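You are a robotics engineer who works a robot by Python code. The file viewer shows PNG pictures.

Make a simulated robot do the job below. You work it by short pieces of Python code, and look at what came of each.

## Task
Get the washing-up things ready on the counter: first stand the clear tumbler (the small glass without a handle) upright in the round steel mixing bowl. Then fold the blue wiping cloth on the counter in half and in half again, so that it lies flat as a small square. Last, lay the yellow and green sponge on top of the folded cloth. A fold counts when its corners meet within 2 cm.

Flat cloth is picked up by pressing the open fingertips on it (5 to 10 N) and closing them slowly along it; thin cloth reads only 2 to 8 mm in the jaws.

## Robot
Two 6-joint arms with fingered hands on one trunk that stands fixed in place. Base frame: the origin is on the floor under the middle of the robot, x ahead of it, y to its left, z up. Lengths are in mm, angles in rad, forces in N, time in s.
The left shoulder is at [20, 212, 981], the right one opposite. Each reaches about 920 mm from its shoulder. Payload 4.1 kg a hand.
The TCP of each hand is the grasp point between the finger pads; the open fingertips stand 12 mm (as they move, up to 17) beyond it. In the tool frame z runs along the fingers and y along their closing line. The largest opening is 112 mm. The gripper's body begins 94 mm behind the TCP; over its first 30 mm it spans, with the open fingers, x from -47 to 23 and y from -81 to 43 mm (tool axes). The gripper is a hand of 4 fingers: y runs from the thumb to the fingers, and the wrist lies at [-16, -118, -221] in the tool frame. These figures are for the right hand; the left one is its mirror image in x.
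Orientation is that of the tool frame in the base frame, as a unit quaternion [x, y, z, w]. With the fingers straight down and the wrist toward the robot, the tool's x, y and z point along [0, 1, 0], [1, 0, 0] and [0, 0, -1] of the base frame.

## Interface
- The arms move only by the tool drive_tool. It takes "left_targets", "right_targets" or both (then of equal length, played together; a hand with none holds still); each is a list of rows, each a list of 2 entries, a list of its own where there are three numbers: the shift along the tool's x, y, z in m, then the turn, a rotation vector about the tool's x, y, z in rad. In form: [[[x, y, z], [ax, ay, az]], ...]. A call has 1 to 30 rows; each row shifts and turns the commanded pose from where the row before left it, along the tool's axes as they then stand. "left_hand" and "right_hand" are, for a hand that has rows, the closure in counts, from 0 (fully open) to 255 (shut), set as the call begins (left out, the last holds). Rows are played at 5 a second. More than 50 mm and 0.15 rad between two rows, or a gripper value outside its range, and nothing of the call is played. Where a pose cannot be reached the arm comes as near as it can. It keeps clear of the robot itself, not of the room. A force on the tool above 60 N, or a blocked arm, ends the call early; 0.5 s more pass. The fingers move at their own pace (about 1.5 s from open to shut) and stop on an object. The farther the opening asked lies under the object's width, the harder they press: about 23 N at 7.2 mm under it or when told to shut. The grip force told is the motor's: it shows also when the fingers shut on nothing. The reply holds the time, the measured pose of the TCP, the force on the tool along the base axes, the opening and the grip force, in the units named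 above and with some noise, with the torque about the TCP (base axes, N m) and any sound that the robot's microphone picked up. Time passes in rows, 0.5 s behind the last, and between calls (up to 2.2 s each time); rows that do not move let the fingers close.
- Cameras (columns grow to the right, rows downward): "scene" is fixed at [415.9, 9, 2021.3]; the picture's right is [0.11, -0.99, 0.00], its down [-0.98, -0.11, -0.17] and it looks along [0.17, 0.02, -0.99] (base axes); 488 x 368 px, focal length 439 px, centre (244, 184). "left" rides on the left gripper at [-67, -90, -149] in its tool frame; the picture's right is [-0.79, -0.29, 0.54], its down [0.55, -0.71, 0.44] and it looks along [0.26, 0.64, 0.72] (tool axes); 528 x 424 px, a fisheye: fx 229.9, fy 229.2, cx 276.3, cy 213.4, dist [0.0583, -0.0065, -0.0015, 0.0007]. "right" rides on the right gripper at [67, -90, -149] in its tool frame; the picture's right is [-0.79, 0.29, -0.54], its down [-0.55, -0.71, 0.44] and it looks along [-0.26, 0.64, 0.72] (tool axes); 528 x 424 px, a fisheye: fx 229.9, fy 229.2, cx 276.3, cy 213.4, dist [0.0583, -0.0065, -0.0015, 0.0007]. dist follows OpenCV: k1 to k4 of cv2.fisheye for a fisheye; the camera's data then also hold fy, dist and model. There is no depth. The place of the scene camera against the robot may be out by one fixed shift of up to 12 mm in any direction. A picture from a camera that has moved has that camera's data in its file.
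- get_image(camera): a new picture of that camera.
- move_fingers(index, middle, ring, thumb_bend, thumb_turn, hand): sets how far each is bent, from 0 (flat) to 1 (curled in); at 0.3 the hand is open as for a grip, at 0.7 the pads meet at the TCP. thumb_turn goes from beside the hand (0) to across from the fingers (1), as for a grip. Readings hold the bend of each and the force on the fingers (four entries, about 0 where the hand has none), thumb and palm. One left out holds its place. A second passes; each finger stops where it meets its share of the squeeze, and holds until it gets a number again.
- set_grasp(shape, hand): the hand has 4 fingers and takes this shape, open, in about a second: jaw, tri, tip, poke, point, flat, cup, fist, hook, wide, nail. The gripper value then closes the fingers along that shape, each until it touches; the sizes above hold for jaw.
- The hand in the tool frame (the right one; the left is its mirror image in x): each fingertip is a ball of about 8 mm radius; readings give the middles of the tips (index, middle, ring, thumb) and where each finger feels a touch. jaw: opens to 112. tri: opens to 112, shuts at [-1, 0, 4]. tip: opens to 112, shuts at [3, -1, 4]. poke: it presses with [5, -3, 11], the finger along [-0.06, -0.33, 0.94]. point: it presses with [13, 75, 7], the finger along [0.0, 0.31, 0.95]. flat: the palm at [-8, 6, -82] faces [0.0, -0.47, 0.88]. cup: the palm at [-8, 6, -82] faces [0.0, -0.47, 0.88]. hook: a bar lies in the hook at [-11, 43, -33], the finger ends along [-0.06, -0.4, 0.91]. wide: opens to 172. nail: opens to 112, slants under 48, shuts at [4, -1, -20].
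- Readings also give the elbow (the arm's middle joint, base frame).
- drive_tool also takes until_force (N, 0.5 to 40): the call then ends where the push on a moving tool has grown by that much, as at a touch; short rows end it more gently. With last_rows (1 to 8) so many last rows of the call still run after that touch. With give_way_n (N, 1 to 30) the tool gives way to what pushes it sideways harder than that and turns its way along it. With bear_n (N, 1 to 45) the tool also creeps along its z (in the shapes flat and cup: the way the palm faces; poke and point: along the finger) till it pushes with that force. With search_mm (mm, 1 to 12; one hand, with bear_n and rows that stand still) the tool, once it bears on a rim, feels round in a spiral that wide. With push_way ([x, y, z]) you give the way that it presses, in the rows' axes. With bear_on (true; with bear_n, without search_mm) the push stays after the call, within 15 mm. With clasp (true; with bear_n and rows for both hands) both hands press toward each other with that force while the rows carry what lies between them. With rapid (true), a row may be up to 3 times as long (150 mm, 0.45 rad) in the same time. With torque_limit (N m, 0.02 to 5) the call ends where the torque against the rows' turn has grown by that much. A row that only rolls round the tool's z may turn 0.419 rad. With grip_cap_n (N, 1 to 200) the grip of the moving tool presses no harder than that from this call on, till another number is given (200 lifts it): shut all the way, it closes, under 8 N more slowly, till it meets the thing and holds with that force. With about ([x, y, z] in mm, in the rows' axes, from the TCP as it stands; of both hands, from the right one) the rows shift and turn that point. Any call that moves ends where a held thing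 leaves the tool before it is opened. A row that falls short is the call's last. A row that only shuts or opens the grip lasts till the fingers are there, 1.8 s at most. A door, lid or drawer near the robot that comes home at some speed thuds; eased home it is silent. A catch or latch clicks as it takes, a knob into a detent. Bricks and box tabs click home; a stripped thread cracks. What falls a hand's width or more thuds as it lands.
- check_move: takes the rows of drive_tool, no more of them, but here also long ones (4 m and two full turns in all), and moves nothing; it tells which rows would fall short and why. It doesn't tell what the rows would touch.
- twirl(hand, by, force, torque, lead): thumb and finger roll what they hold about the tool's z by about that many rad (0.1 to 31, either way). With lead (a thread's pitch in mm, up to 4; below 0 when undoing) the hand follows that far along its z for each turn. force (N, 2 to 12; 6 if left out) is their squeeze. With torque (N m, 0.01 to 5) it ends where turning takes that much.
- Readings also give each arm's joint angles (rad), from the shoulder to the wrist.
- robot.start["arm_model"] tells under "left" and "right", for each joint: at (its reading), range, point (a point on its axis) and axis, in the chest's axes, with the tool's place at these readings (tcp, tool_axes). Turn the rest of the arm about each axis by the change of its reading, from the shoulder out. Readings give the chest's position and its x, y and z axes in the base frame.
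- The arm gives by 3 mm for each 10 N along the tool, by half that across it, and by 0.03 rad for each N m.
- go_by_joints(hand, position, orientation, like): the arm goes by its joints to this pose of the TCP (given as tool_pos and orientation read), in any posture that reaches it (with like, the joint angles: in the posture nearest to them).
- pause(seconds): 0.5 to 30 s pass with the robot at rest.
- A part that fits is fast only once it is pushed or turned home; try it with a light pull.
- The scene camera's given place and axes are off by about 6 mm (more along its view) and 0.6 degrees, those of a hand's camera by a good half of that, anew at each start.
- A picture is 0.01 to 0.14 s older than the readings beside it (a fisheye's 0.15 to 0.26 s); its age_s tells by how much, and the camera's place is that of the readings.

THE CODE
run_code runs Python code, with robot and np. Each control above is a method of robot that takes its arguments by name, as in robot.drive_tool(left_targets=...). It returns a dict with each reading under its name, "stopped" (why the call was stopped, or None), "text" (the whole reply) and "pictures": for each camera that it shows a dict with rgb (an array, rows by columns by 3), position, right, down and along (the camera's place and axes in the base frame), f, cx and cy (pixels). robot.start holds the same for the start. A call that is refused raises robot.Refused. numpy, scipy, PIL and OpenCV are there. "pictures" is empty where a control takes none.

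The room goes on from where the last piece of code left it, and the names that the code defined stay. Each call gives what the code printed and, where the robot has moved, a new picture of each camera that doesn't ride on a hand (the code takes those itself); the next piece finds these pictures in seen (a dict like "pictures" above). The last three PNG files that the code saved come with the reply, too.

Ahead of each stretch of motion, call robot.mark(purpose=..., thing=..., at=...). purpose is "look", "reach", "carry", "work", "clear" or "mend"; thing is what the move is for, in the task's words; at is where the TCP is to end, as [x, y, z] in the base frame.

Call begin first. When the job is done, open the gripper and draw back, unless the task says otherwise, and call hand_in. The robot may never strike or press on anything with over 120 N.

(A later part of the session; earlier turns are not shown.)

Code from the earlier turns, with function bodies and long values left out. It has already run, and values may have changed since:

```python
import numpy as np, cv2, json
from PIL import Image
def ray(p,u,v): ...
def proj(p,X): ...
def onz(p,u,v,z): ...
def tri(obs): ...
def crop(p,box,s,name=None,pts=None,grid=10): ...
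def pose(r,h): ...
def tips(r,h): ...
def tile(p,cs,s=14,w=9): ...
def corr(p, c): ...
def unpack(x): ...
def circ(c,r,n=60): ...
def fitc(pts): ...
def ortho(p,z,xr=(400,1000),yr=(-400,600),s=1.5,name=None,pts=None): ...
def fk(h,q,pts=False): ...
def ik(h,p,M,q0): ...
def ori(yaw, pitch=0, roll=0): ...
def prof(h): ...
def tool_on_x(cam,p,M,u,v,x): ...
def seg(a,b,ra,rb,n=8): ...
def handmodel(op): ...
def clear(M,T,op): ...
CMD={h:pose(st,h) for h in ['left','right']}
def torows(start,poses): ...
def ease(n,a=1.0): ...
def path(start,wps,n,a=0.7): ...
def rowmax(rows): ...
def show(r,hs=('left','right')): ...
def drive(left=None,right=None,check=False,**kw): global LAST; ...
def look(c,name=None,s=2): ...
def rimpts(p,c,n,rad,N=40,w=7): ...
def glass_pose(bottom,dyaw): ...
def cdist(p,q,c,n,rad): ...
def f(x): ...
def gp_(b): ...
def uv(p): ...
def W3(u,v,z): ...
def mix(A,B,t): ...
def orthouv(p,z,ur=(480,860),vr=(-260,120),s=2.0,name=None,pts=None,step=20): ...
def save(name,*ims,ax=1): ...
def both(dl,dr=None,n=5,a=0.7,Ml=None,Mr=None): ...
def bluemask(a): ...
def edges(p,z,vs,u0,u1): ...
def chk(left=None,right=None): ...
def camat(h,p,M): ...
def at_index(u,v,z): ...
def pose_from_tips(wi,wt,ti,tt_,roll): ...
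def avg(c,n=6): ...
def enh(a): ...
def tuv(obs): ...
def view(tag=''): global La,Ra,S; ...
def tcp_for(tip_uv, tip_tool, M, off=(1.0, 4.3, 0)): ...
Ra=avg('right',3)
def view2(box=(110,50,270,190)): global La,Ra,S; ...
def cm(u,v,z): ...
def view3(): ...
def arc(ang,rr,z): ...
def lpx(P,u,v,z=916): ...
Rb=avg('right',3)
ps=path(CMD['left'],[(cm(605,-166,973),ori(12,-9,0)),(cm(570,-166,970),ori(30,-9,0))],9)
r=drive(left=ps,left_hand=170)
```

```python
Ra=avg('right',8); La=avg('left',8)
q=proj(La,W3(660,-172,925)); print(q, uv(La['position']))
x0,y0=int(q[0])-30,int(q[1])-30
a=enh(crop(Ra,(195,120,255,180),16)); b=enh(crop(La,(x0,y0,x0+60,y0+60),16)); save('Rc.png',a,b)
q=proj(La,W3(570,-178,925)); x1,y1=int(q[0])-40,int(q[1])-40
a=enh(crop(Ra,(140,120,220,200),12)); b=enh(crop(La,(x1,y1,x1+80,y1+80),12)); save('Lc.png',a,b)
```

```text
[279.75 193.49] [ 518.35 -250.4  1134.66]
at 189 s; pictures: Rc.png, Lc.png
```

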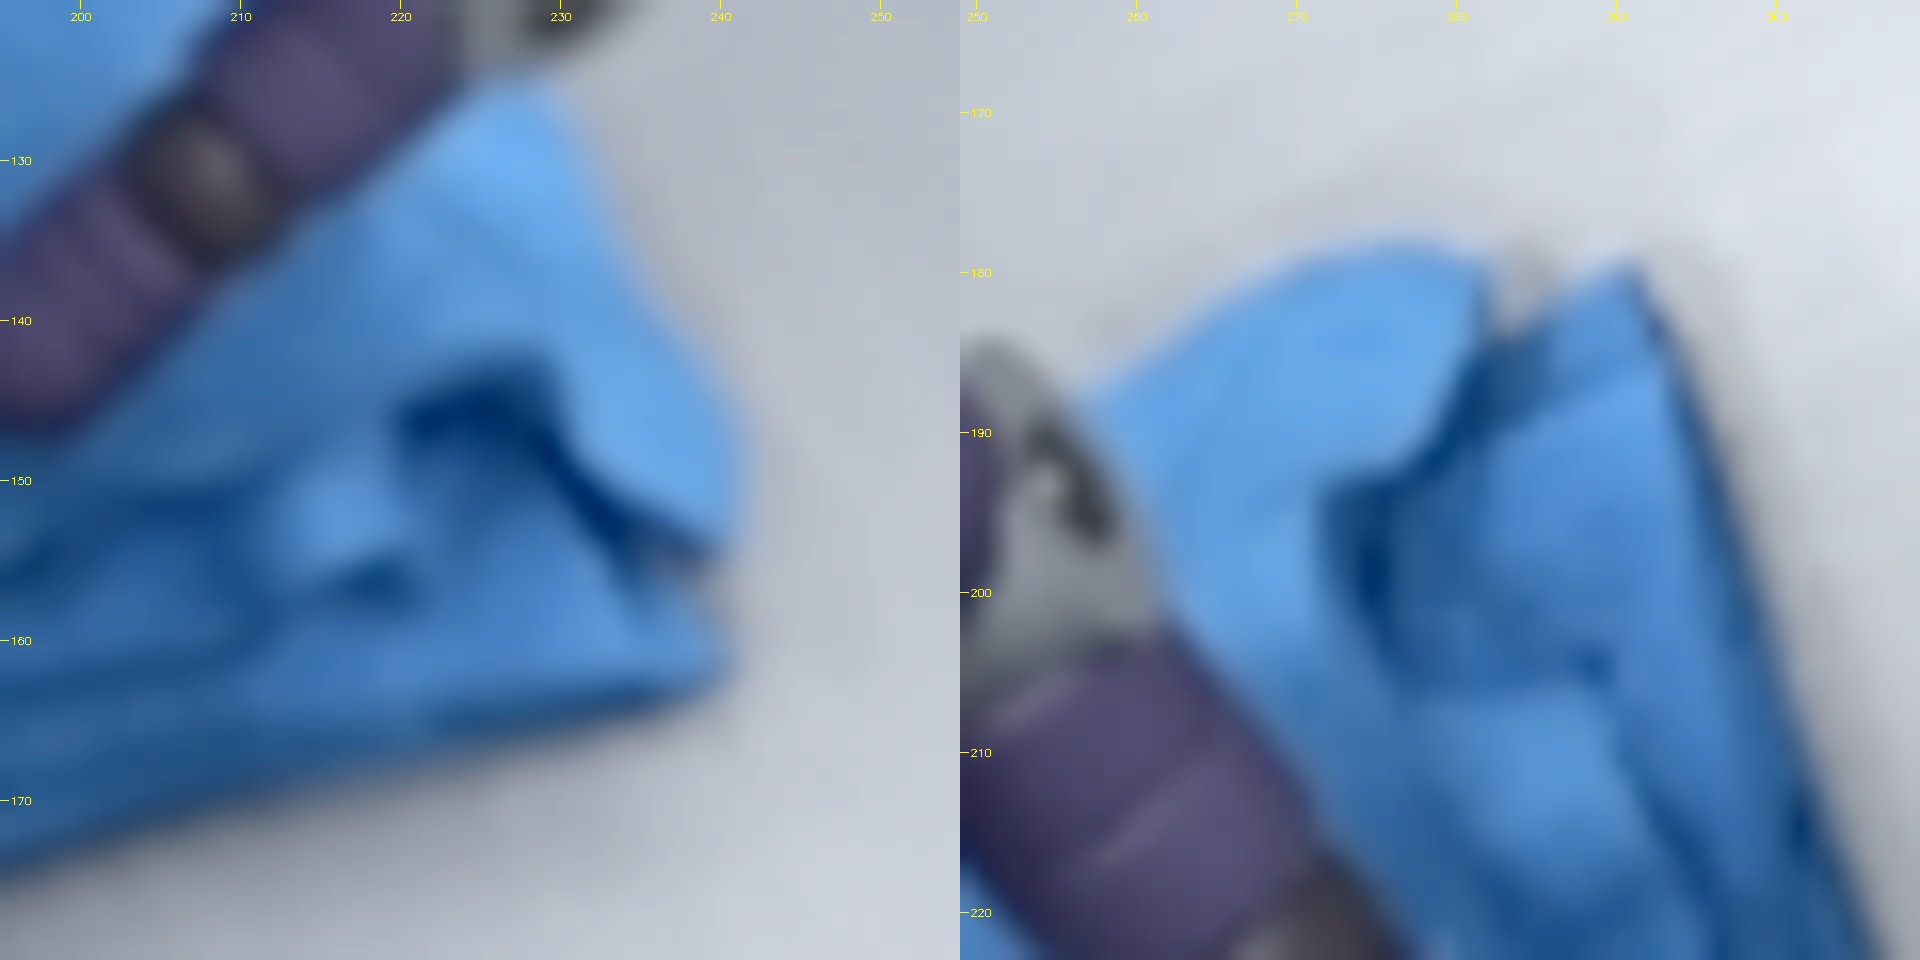

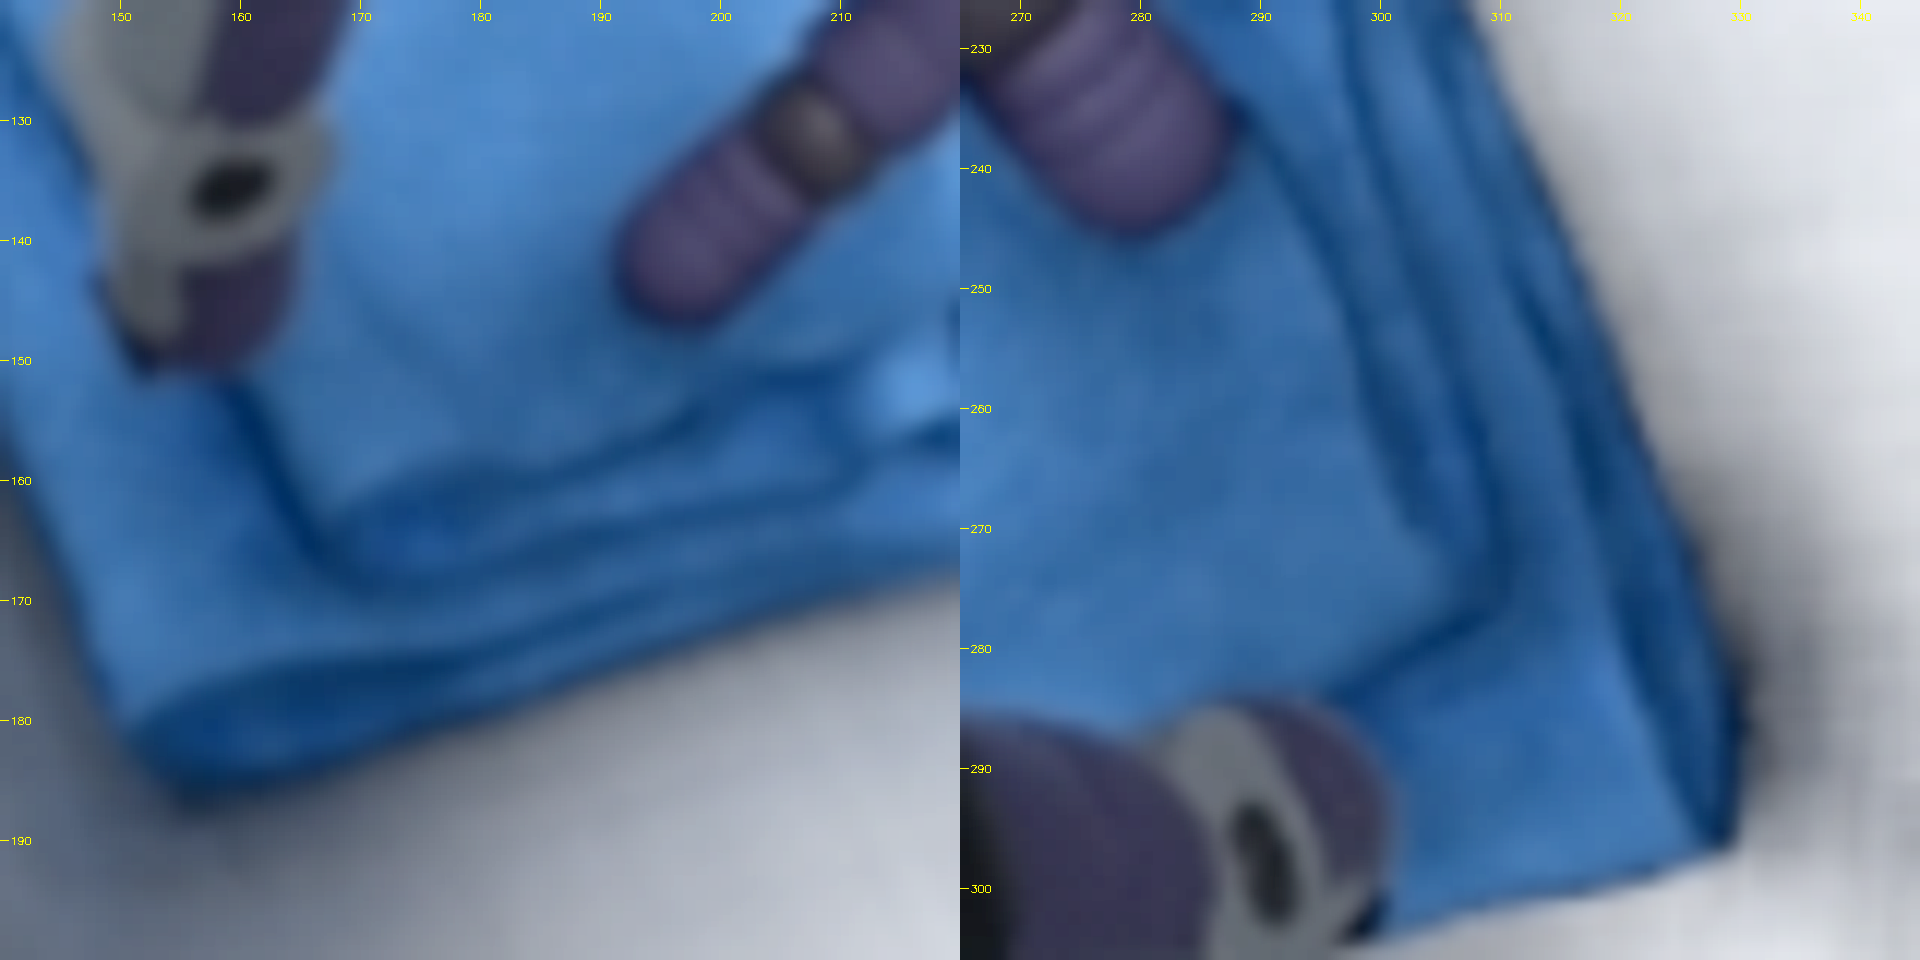

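```python
def avgf(c,n):
    ps=[look(c) for i in range(n)]; p=dict(ps[-1]); p['f32']=np.mean([q['rgb'].astype(np.float32) for q in ps],0); p['rgb']=np.clip(p['f32'],0,255).astype(np.uint8); return p
def sharp(p,box,s,sig=1.0,it=25,lo=None,hi=None):
    g=p['f32'].astype(np.float32)@np.array([0.2,0.45,0.35],np.float32)
    x0,y0,x1,y1=box; m=10; g=g[max(y0-m,0):y1+m,max(x0-m,0):x1+m]+1
    e=g.copy()
    for i in range(it):
        e=e*cv2.GaussianBlur(g/np.maximum(cv2.GaussianBlur(e,(0,0),sig),1e-3),(0,0),sig)
    e=e[m:-m,m:-m]; e=cv2.resize(e,None,fx=s,fy=s,interpolation=cv2.INTER_CUBIC)
    lo=np.percentile(e,1) if lo is None else lo; hi=np.percentile(e,85) if hi is None else hi
    a=np.clip((e-lo)/(hi-lo)*255,0,255).astype(np.uint8); a=np.dstack([a]*3).copy()
    for u in range((x0//10+1)*10,x1,10): cv2.putText(a,str(u),((u-x0)*s-10,14),0,0.4,(255,0,0),1); cv2.line(a,((u-x0)*s,16),((u-x0)*s,24),(255,0,0),1)
    for v in range((y0//10+1)*10,y1,10): cv2.putText(a,str(v),(12,(v-y0)*s+4),0,0.4,(255,0,0),1); cv2.line(a,(0,(v-y0)*s),(8,(v-y0)*s),(255,0,0),1)
    return a
Ra=avgf('right',24); La=avgf('left',24)
save('Rc.png',sharp(Ra,(190,115,250,175),16,1.0),sharp(La,(249,168,309,228),16,0.8))
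S=avgf('scene',16)
save('So.png',sharp(S,(190,130,255,205),12,0.7,15,lo=40,hi=130))
```

```text
at 189 s; pictures: Rc.png, So.png
```

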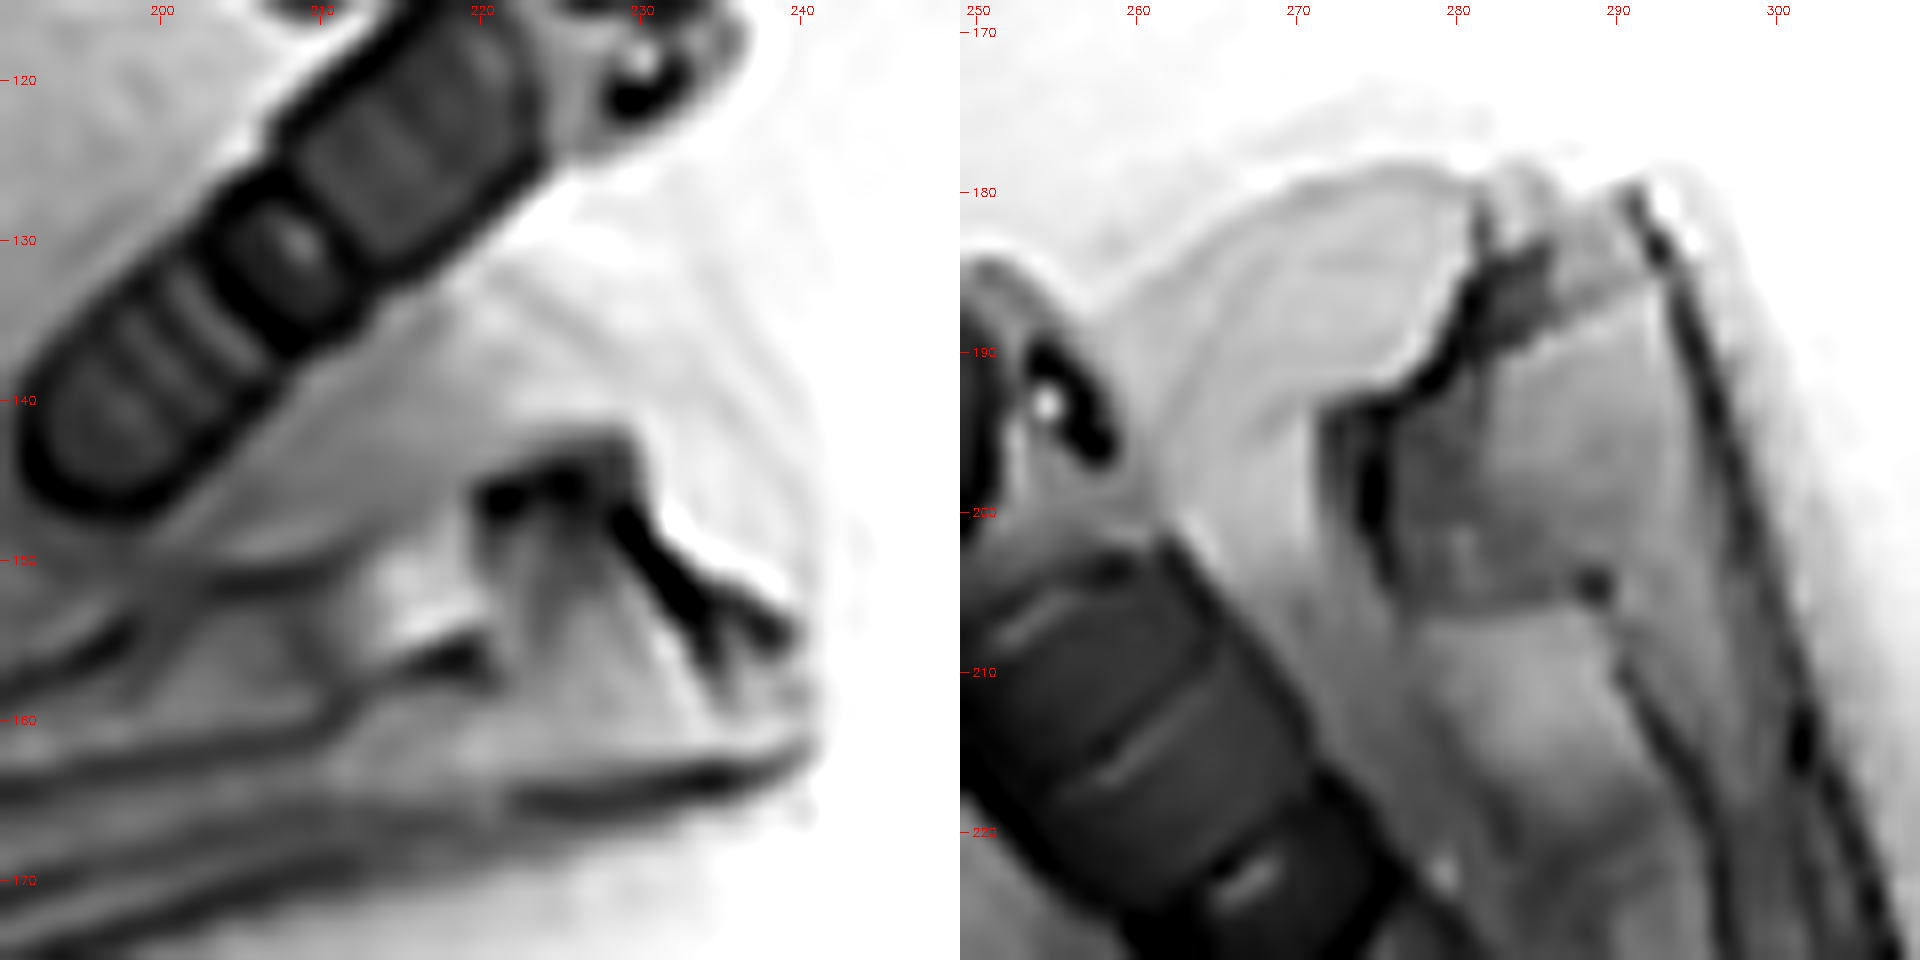

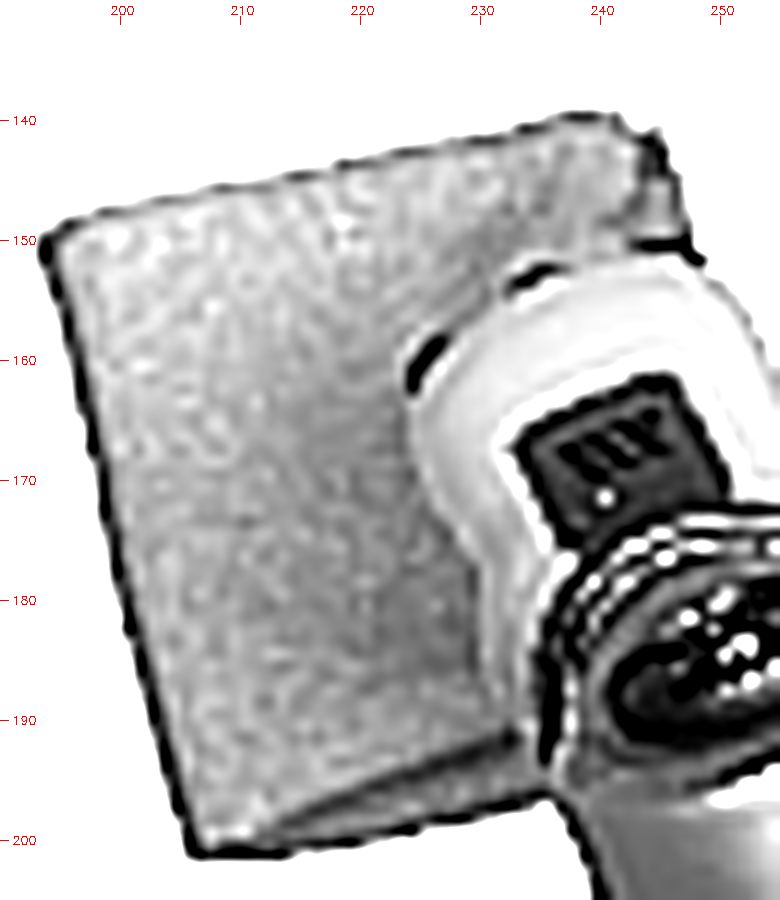

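```python
pts=dict(tip=((240,154.5),(282,180)),inner=((231.5,149),(276.5,192.5)),notch=((229.5,142.5),(271,193.5)),bfar=((221,157),(289.5,204)),btop=((216,155.5),(290,211)),bnear=((210,160),(296,220)),B=((236.5,162),(293,185.5)),A=((241,162),(291.5,179)),cross=((219.5,145),(277,206)),l4a=((211,149.5),(281,218)),l4b=((199,152),(289,235)),
 nose=((166.3,165),(307.5,277.5)),lnose=((149.5,181),(328,297)),l4top=((179,159),(300,264)),l4v=((185,160),(297.5,254)))
for k,(a,b) in pts.items(): print(k,tuv([(Ra,*a),(La,*b)]))
for k,a in dict(tip=(243.5,141.5),far=(239,139.7)).items(): print(k,uv(onz(S,*a,925)))
print('A',uv(onz(Ra,241,162,913)),uv(onz(La,291.5,179,913)))
```

```text
tip (array([ 681.5, -178.9,  920.7]), [array([-1.6, -0.1]), array([ 0.3, -2. ])])
inner (array([ 661.9, -172.8,  931.7]), [array([-2.4, -0.5]), array([ 0.7, -3. ])])
notch (array([ 653.4, -171.3,  945.6]), [array([-1.7, -0.3]), array([ 0.5, -2.2])])
bfar (array([ 640.2, -182.5,  930.5]), [array([-1.3, -0.2]), array([ 0.4, -1.7])])
btop (array([ 627.4, -183.9,  939. ]), [array([-1.4, -0.3]), array([ 0.5, -1.8])])
bnear (array([ 616.9, -186.8,  936.4]), [array([-1.7, -0.4]), array([ 0.7, -2.2])])
B (array([ 667.5, -189.9,  920.3]), [array([-1.8, -0.2]), array([ 0.4, -2.3])])
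A (array([ 680.7, -188.8,  914.7]), [array([-1.6, -0.1]), array([ 0.2, -1.9])])
cross (array([ 633. , -175.7,  949.6]), [array([-1.3, -0.3]), array([ 0.4, -1.7])])
l4a (array([ 624.4, -173.1,  939.7]), [array([-1.7, -0.5]), array([ 0.7, -2.2])])
l4b (array([ 598.6, -180.9,  950.7]), [array([-1.7, -0.6]), array([ 0.8, -2.2])])
nose (array([ 556.5, -184.3,  943.3]), [array([-1.2, -0.6]), array([ 0.8, -1.6])])
lnose (array([ 534.8, -193.6,  933.2]), [array([-0.4, -0.2]), array([ 0.2, -0.5])])
l4top (array([ 569.1, -184.8,  951.7]), [array([-2.2, -1. ]), array([ 1.4, -2.9])])
l4v (array([ 582.1, -180.7,  940.2]), [array([-2. , -0.9]), array([ 1.2, -2.6])])
tip [ 676.91 -183.71  925.  ]
far [ 684.39 -173.38  925.  ]
A [ 684.84 -188.66  913.  ] [ 679.46 -187.25  913.  ]
at 189 s; pictures: none, as the robot has not moved
```

```python
print('nose',uv(onz(Ra,166.3,165,939)),uv(onz(La,307.5,277.5,939)),'lnose',uv(onz(Ra,149.5,181,927)),uv(onz(La,328,297,927)),'top',uv(onz(Ra,179,159,942)),uv(onz(La,300,264,942)))
Ra1,La1=Ra,La
def cl(u,v,z): return W3(u+1.2,v+0.6,z-2.0)
M=ori(32,-9,0)
robot.mark(purpose='mend',thing='blue wiping cloth',at=[float(x) for x in W3(569,-159,942)])
ps=path(CMD['left'],[(cl(569,-160,958),M),(cl(569,-159,942),M)],7)
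r=drive(left=ps); print(uv(tips(r,'left')))
Rb=avg('right',3)
robot.mark(purpose='mend',thing='blue wiping cloth',at=[float(x) for x in W3(569,-159,942)])
view3()
```

```text
nose [ 559.55 -182.68  939.  ] [ 556.21 -181.74  939.  ] lnose [ 537.25 -190.44  927.  ] [ 534.95 -191.57  927.  ] top [ 576.37 -180.43  942.  ] [ 569.73 -179.28  942.  ]
left rows 7 max [6.41 0.01]
t 190.8 stopped None
left pos [589.6, 39.6, 940.2] cmd [590.4  40.  940. ] angerr 0.37 F [0.3, -0.2, 0.9] T [-0.01, -0.05, 0.01] w 36.8 grip 0.0 ff [0.0, 0.1, 0.0, 0.0, 0.0, 0.0]
    tips [[-7.4, 25.0, 3.5], [12.1, -15.8, -35.5], [27.6, -21.5, -44.7], [0.5, -26.6, 3.6]] bend [0.58, 0.91, 0.93, 0.58, 1.0] q [-0.55, 0.777, 0.0, 1.527, -0.909, 0.993, 1.607]
   left joints allow a turn about the tool's z of [0.873, -0.873]
[[ 594.43 -160.57  932.79]
 [ 556.94 -148.64  977.71]
 [ 549.54 -134.36  987.64]
 [ 542.96 -163.76  940.89]]
at 191 s; pictures: scene, Rc.png, So.png, Lc.png
```

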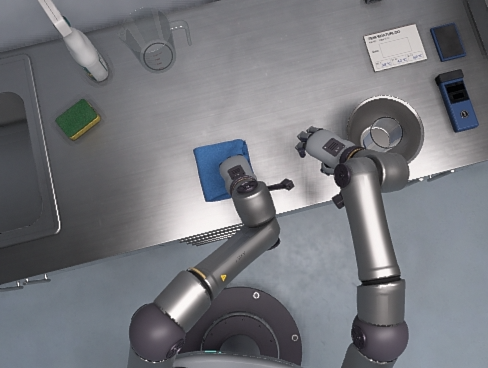

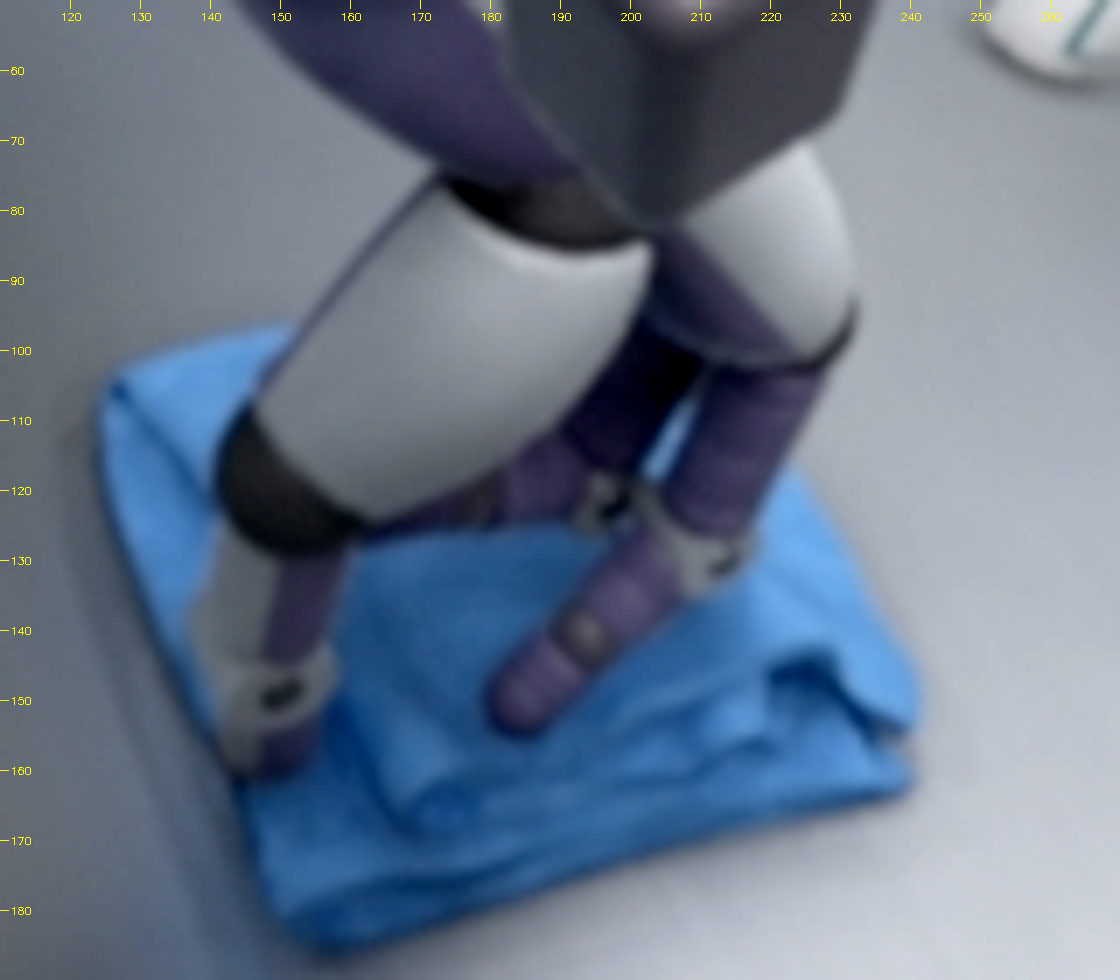

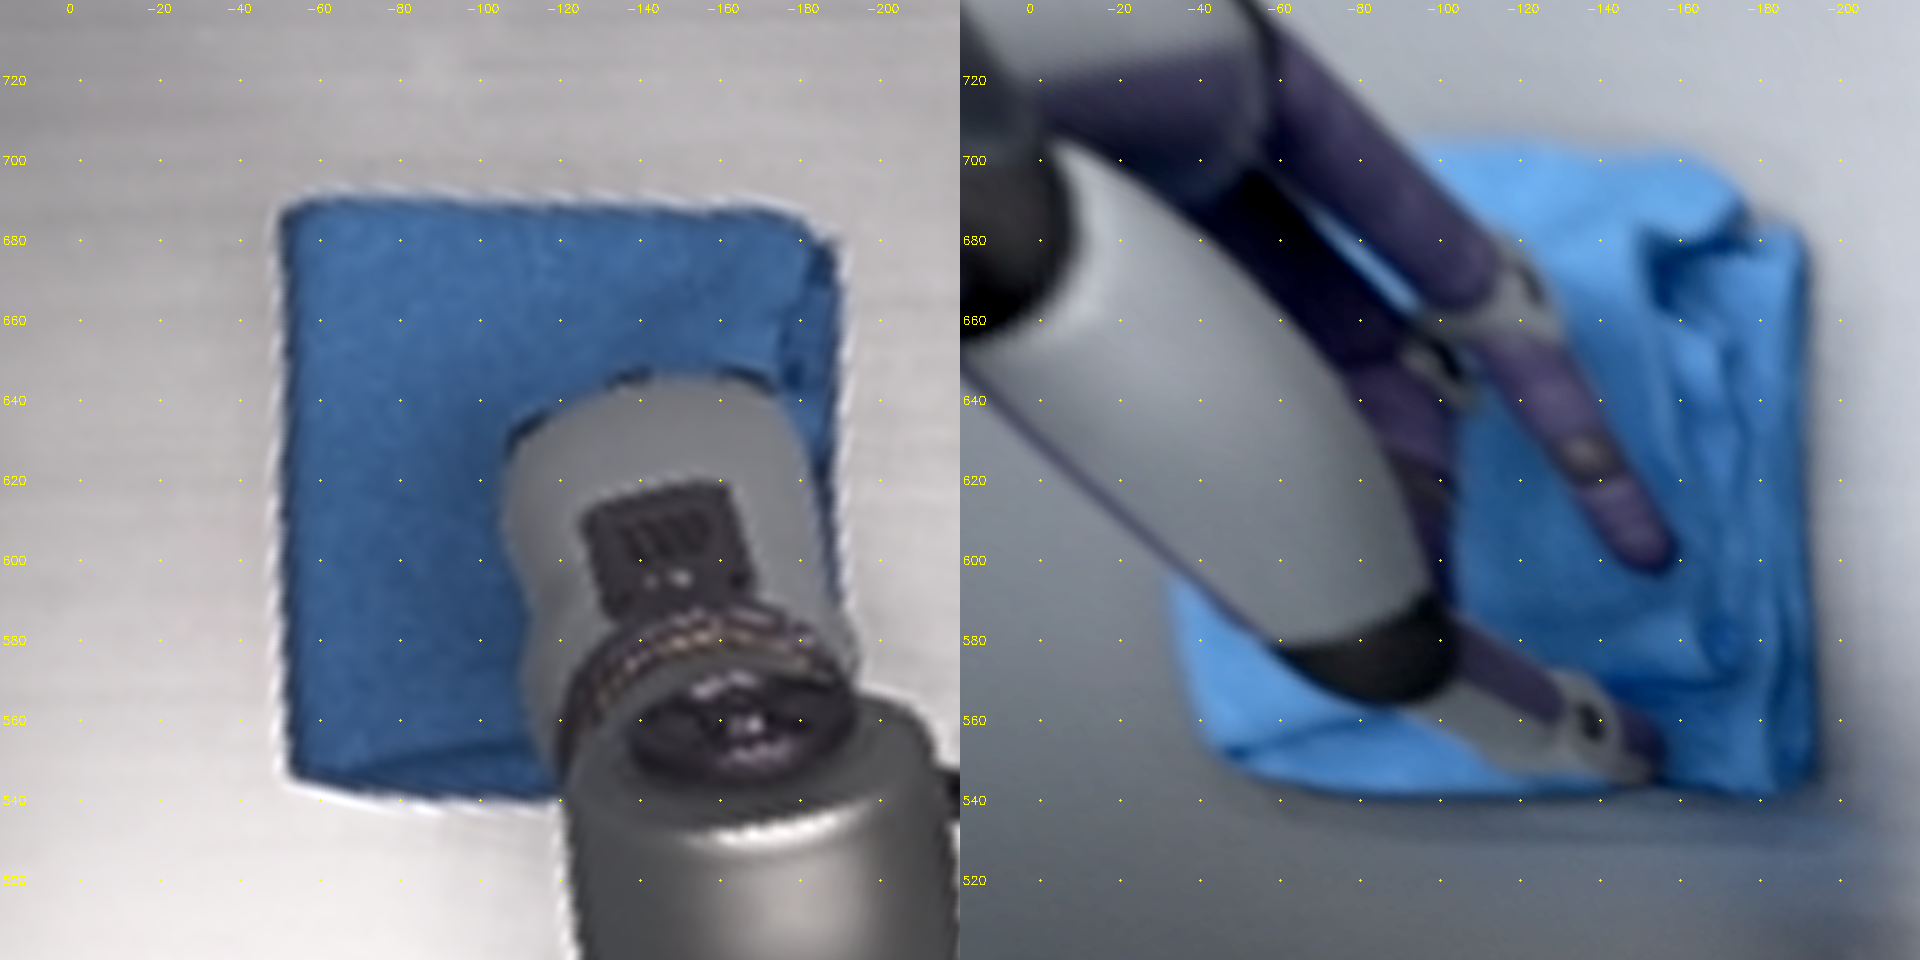

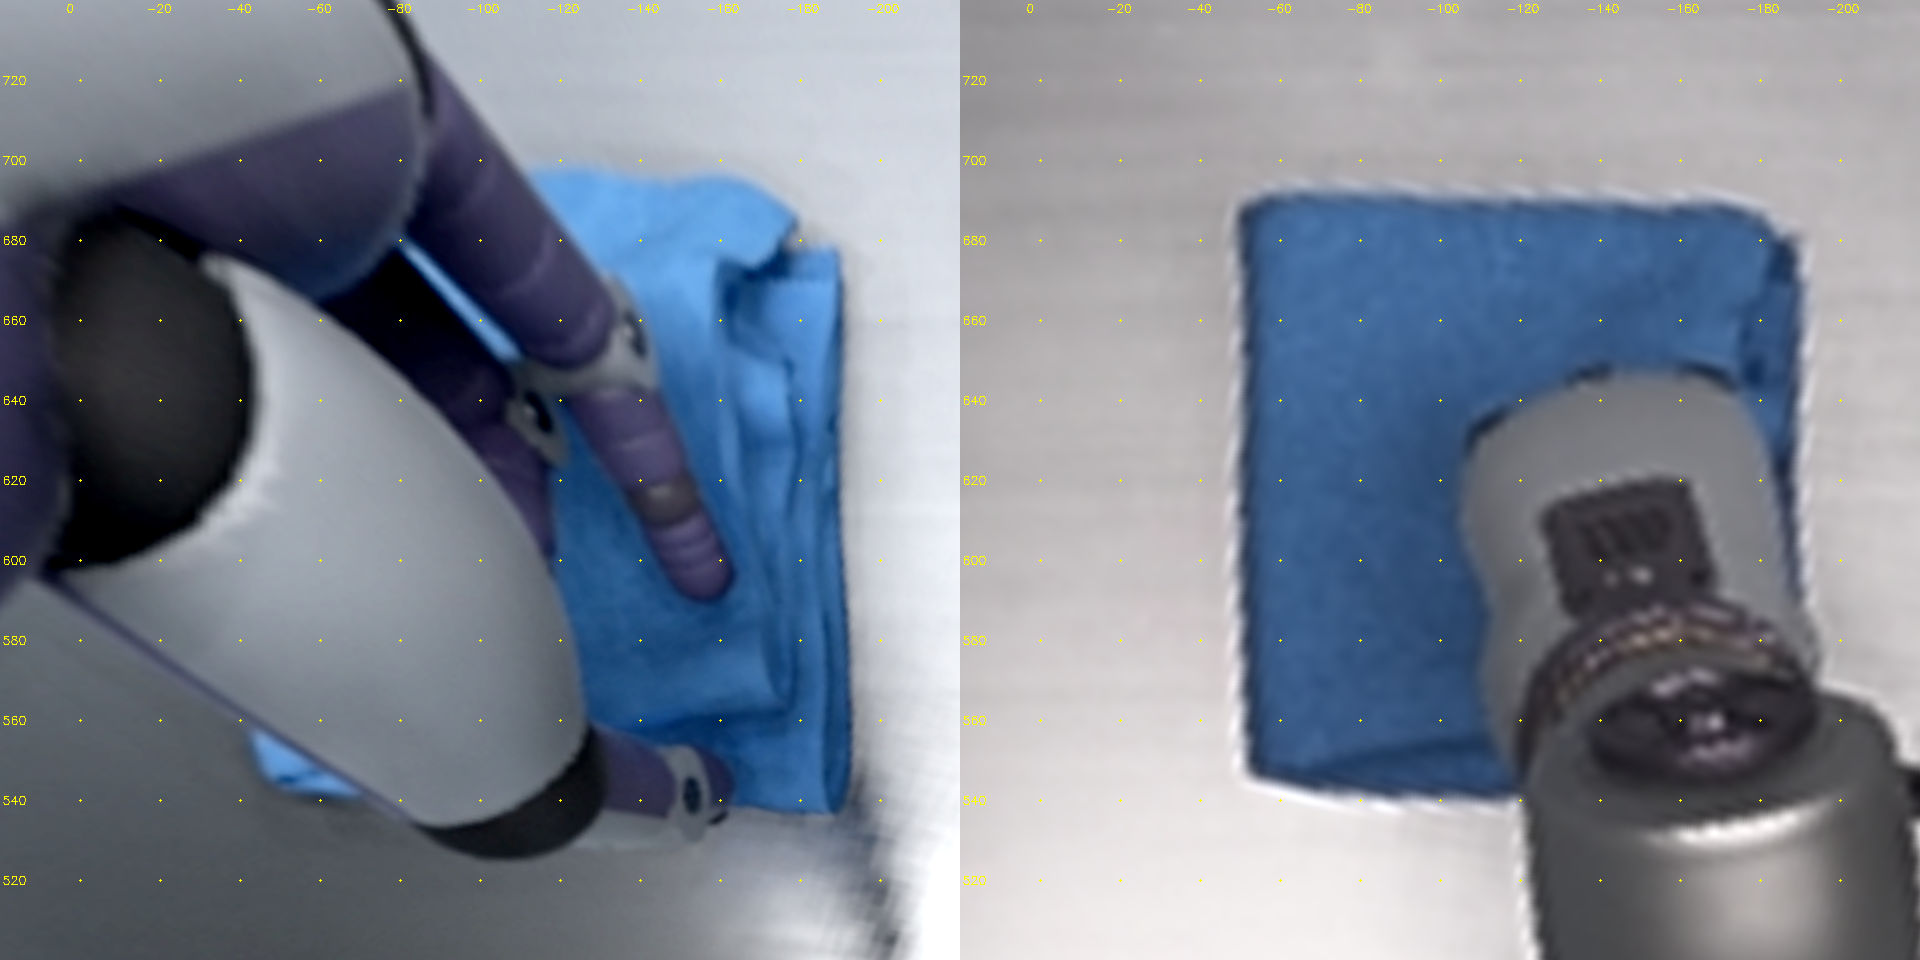

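```python
La=avgf('left',16); q=proj(La,W3(655,-175,925)); x0,y0=int(q[0])-35,int(q[1])-35
ca=sharp(La,(x0,y0,x0+70,y0+70),13,0.8)
ps=path(CMD['left'],[(cl(569,-159,944.5),M)],3); ps=ps+[ps[-1]]*2
r=drive(left=ps,left_hand=255); print(uv(tips(r,'left')))
view3()
Image.fromarray(ca).save('So.png')
```

```text
left rows 5 max [1.12 0.  ]
t 192.7 stopped None
left pos [590.0, 38.9, 942.5] cmd [590.4  40.  942.5] angerr 0.46 F [0.4, -0.1, -0.4] T [0.03, -0.01, 0.0] w 0.0 grip 9.5 ff [0.0, 0.1, 0.0, 0.0, 0.0, 0.0]
    tips [[-5.6, 5.0, 4.7], [11.2, -15.2, -35.2], [26.9, -22.0, -45.3], [0.4, -13.5, 4.9]] bend [0.69, 0.9, 0.94, 0.7, 1.0] q [-0.552, 0.777, 0.0, 1.518, -0.904, 1.0, 1.6]
   left_mean force [0.12, 0.16, -0.15]
   right_mean force [0.01, 0.06, 0.04]
   left joints allow a turn about the tool's z of [0.873, -0.873]
[[ 574.71 -163.88  937.09]
 [ 557.87 -150.15  979.63]
 [ 549.52 -135.85  990.61]
 [ 555.56 -161.94  939.84]]
at 198 s; pictures: scene, Rc.png, Lc.png, So.png
```

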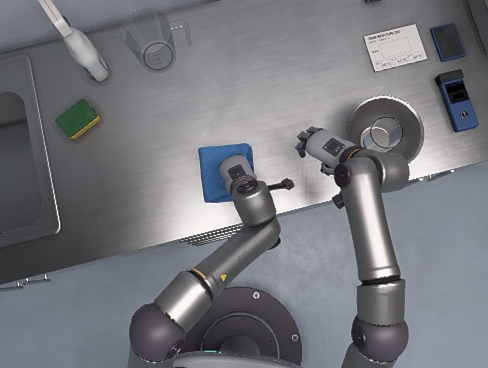

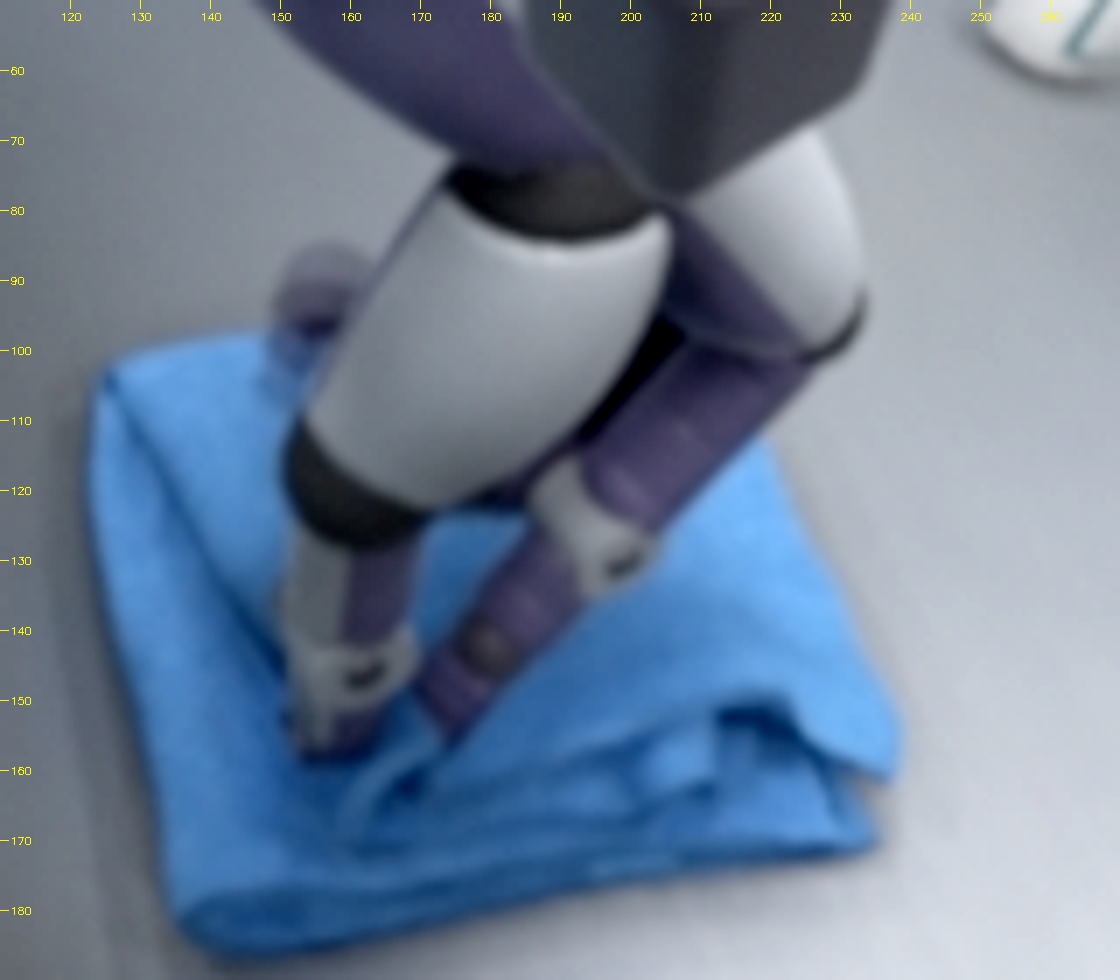

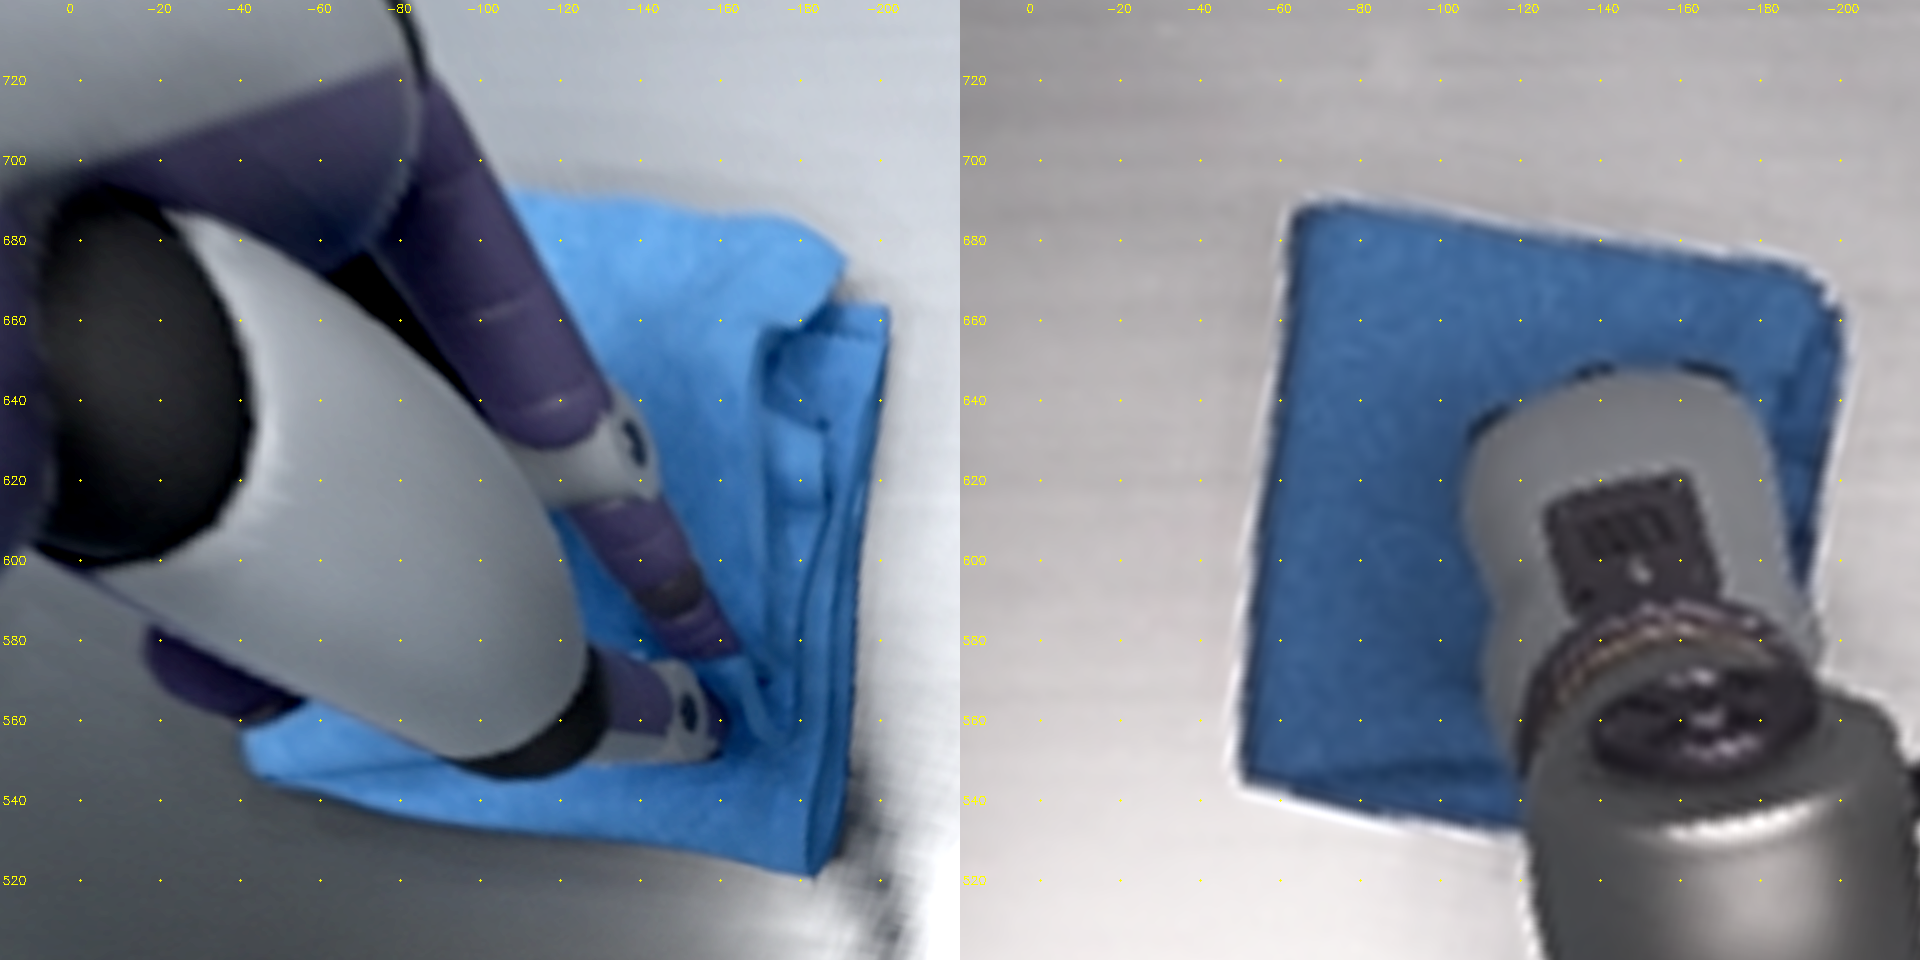

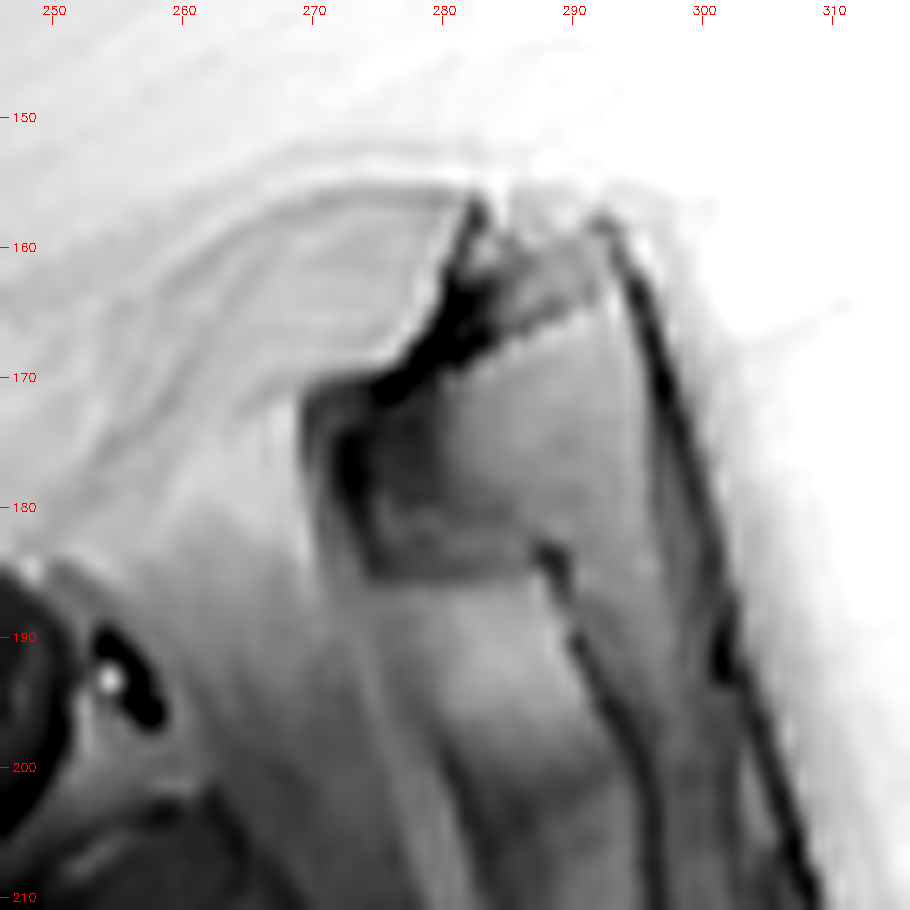

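```python
K2=(543,-50)
def arc2(a,rr,z): return cl(K2[0]+rr*np.cos(np.radians(a)),K2[1]+rr*np.sin(np.radians(a)),z)
robot.mark(purpose='mend',thing='blue wiping cloth',at=[float(x) for x in arc2(-87,107,968)])
ps=path(CMD['left'],[(arc2(-76.5,110,958),ori(32,-9,0)),(arc2(-79,107,969),ori(29,-9,0)),(arc2(-87,107,968),ori(22,-9,0))],11)
r=drive(left=ps); print(uv(tips(r,'left')))
view3()
```

```text
left rows 11 max [6.25 0.03]
t 200.6 stopped None
left pos [570.6, 34.9, 967.3] cmd [570.5  35.2 966. ] angerr 0.25 F [-1.2, 0.0, -0.6] T [0.03, 0.04, 0.02] w 0.0 grip 9.8 ff [0.1, 0.1, 0.0, 0.0, 0.1, 0.0]
    tips [[-5.3, 3.2, 5.0], [10.8, -19.5, -52.1], [27.6, -23.9, -62.5], [-0.7, -13.6, 5.2]] bend [0.7, 1.0, 1.0, 0.7, 1.0] q [-0.576, 0.691, 0.0, 1.595, -0.892, 0.946, 1.456]
   left joints allow a turn about the tool's z of [2.094, -1.047]
[[ 552.43 -161.77  961.84]
 [ 538.16 -146.54 1021.84]
 [ 534.64 -129.93 1032.85]
 [ 535.6  -157.99  964.28]]
at 206 s; pictures: scene, Rc.png, So.png, Lc.png
```

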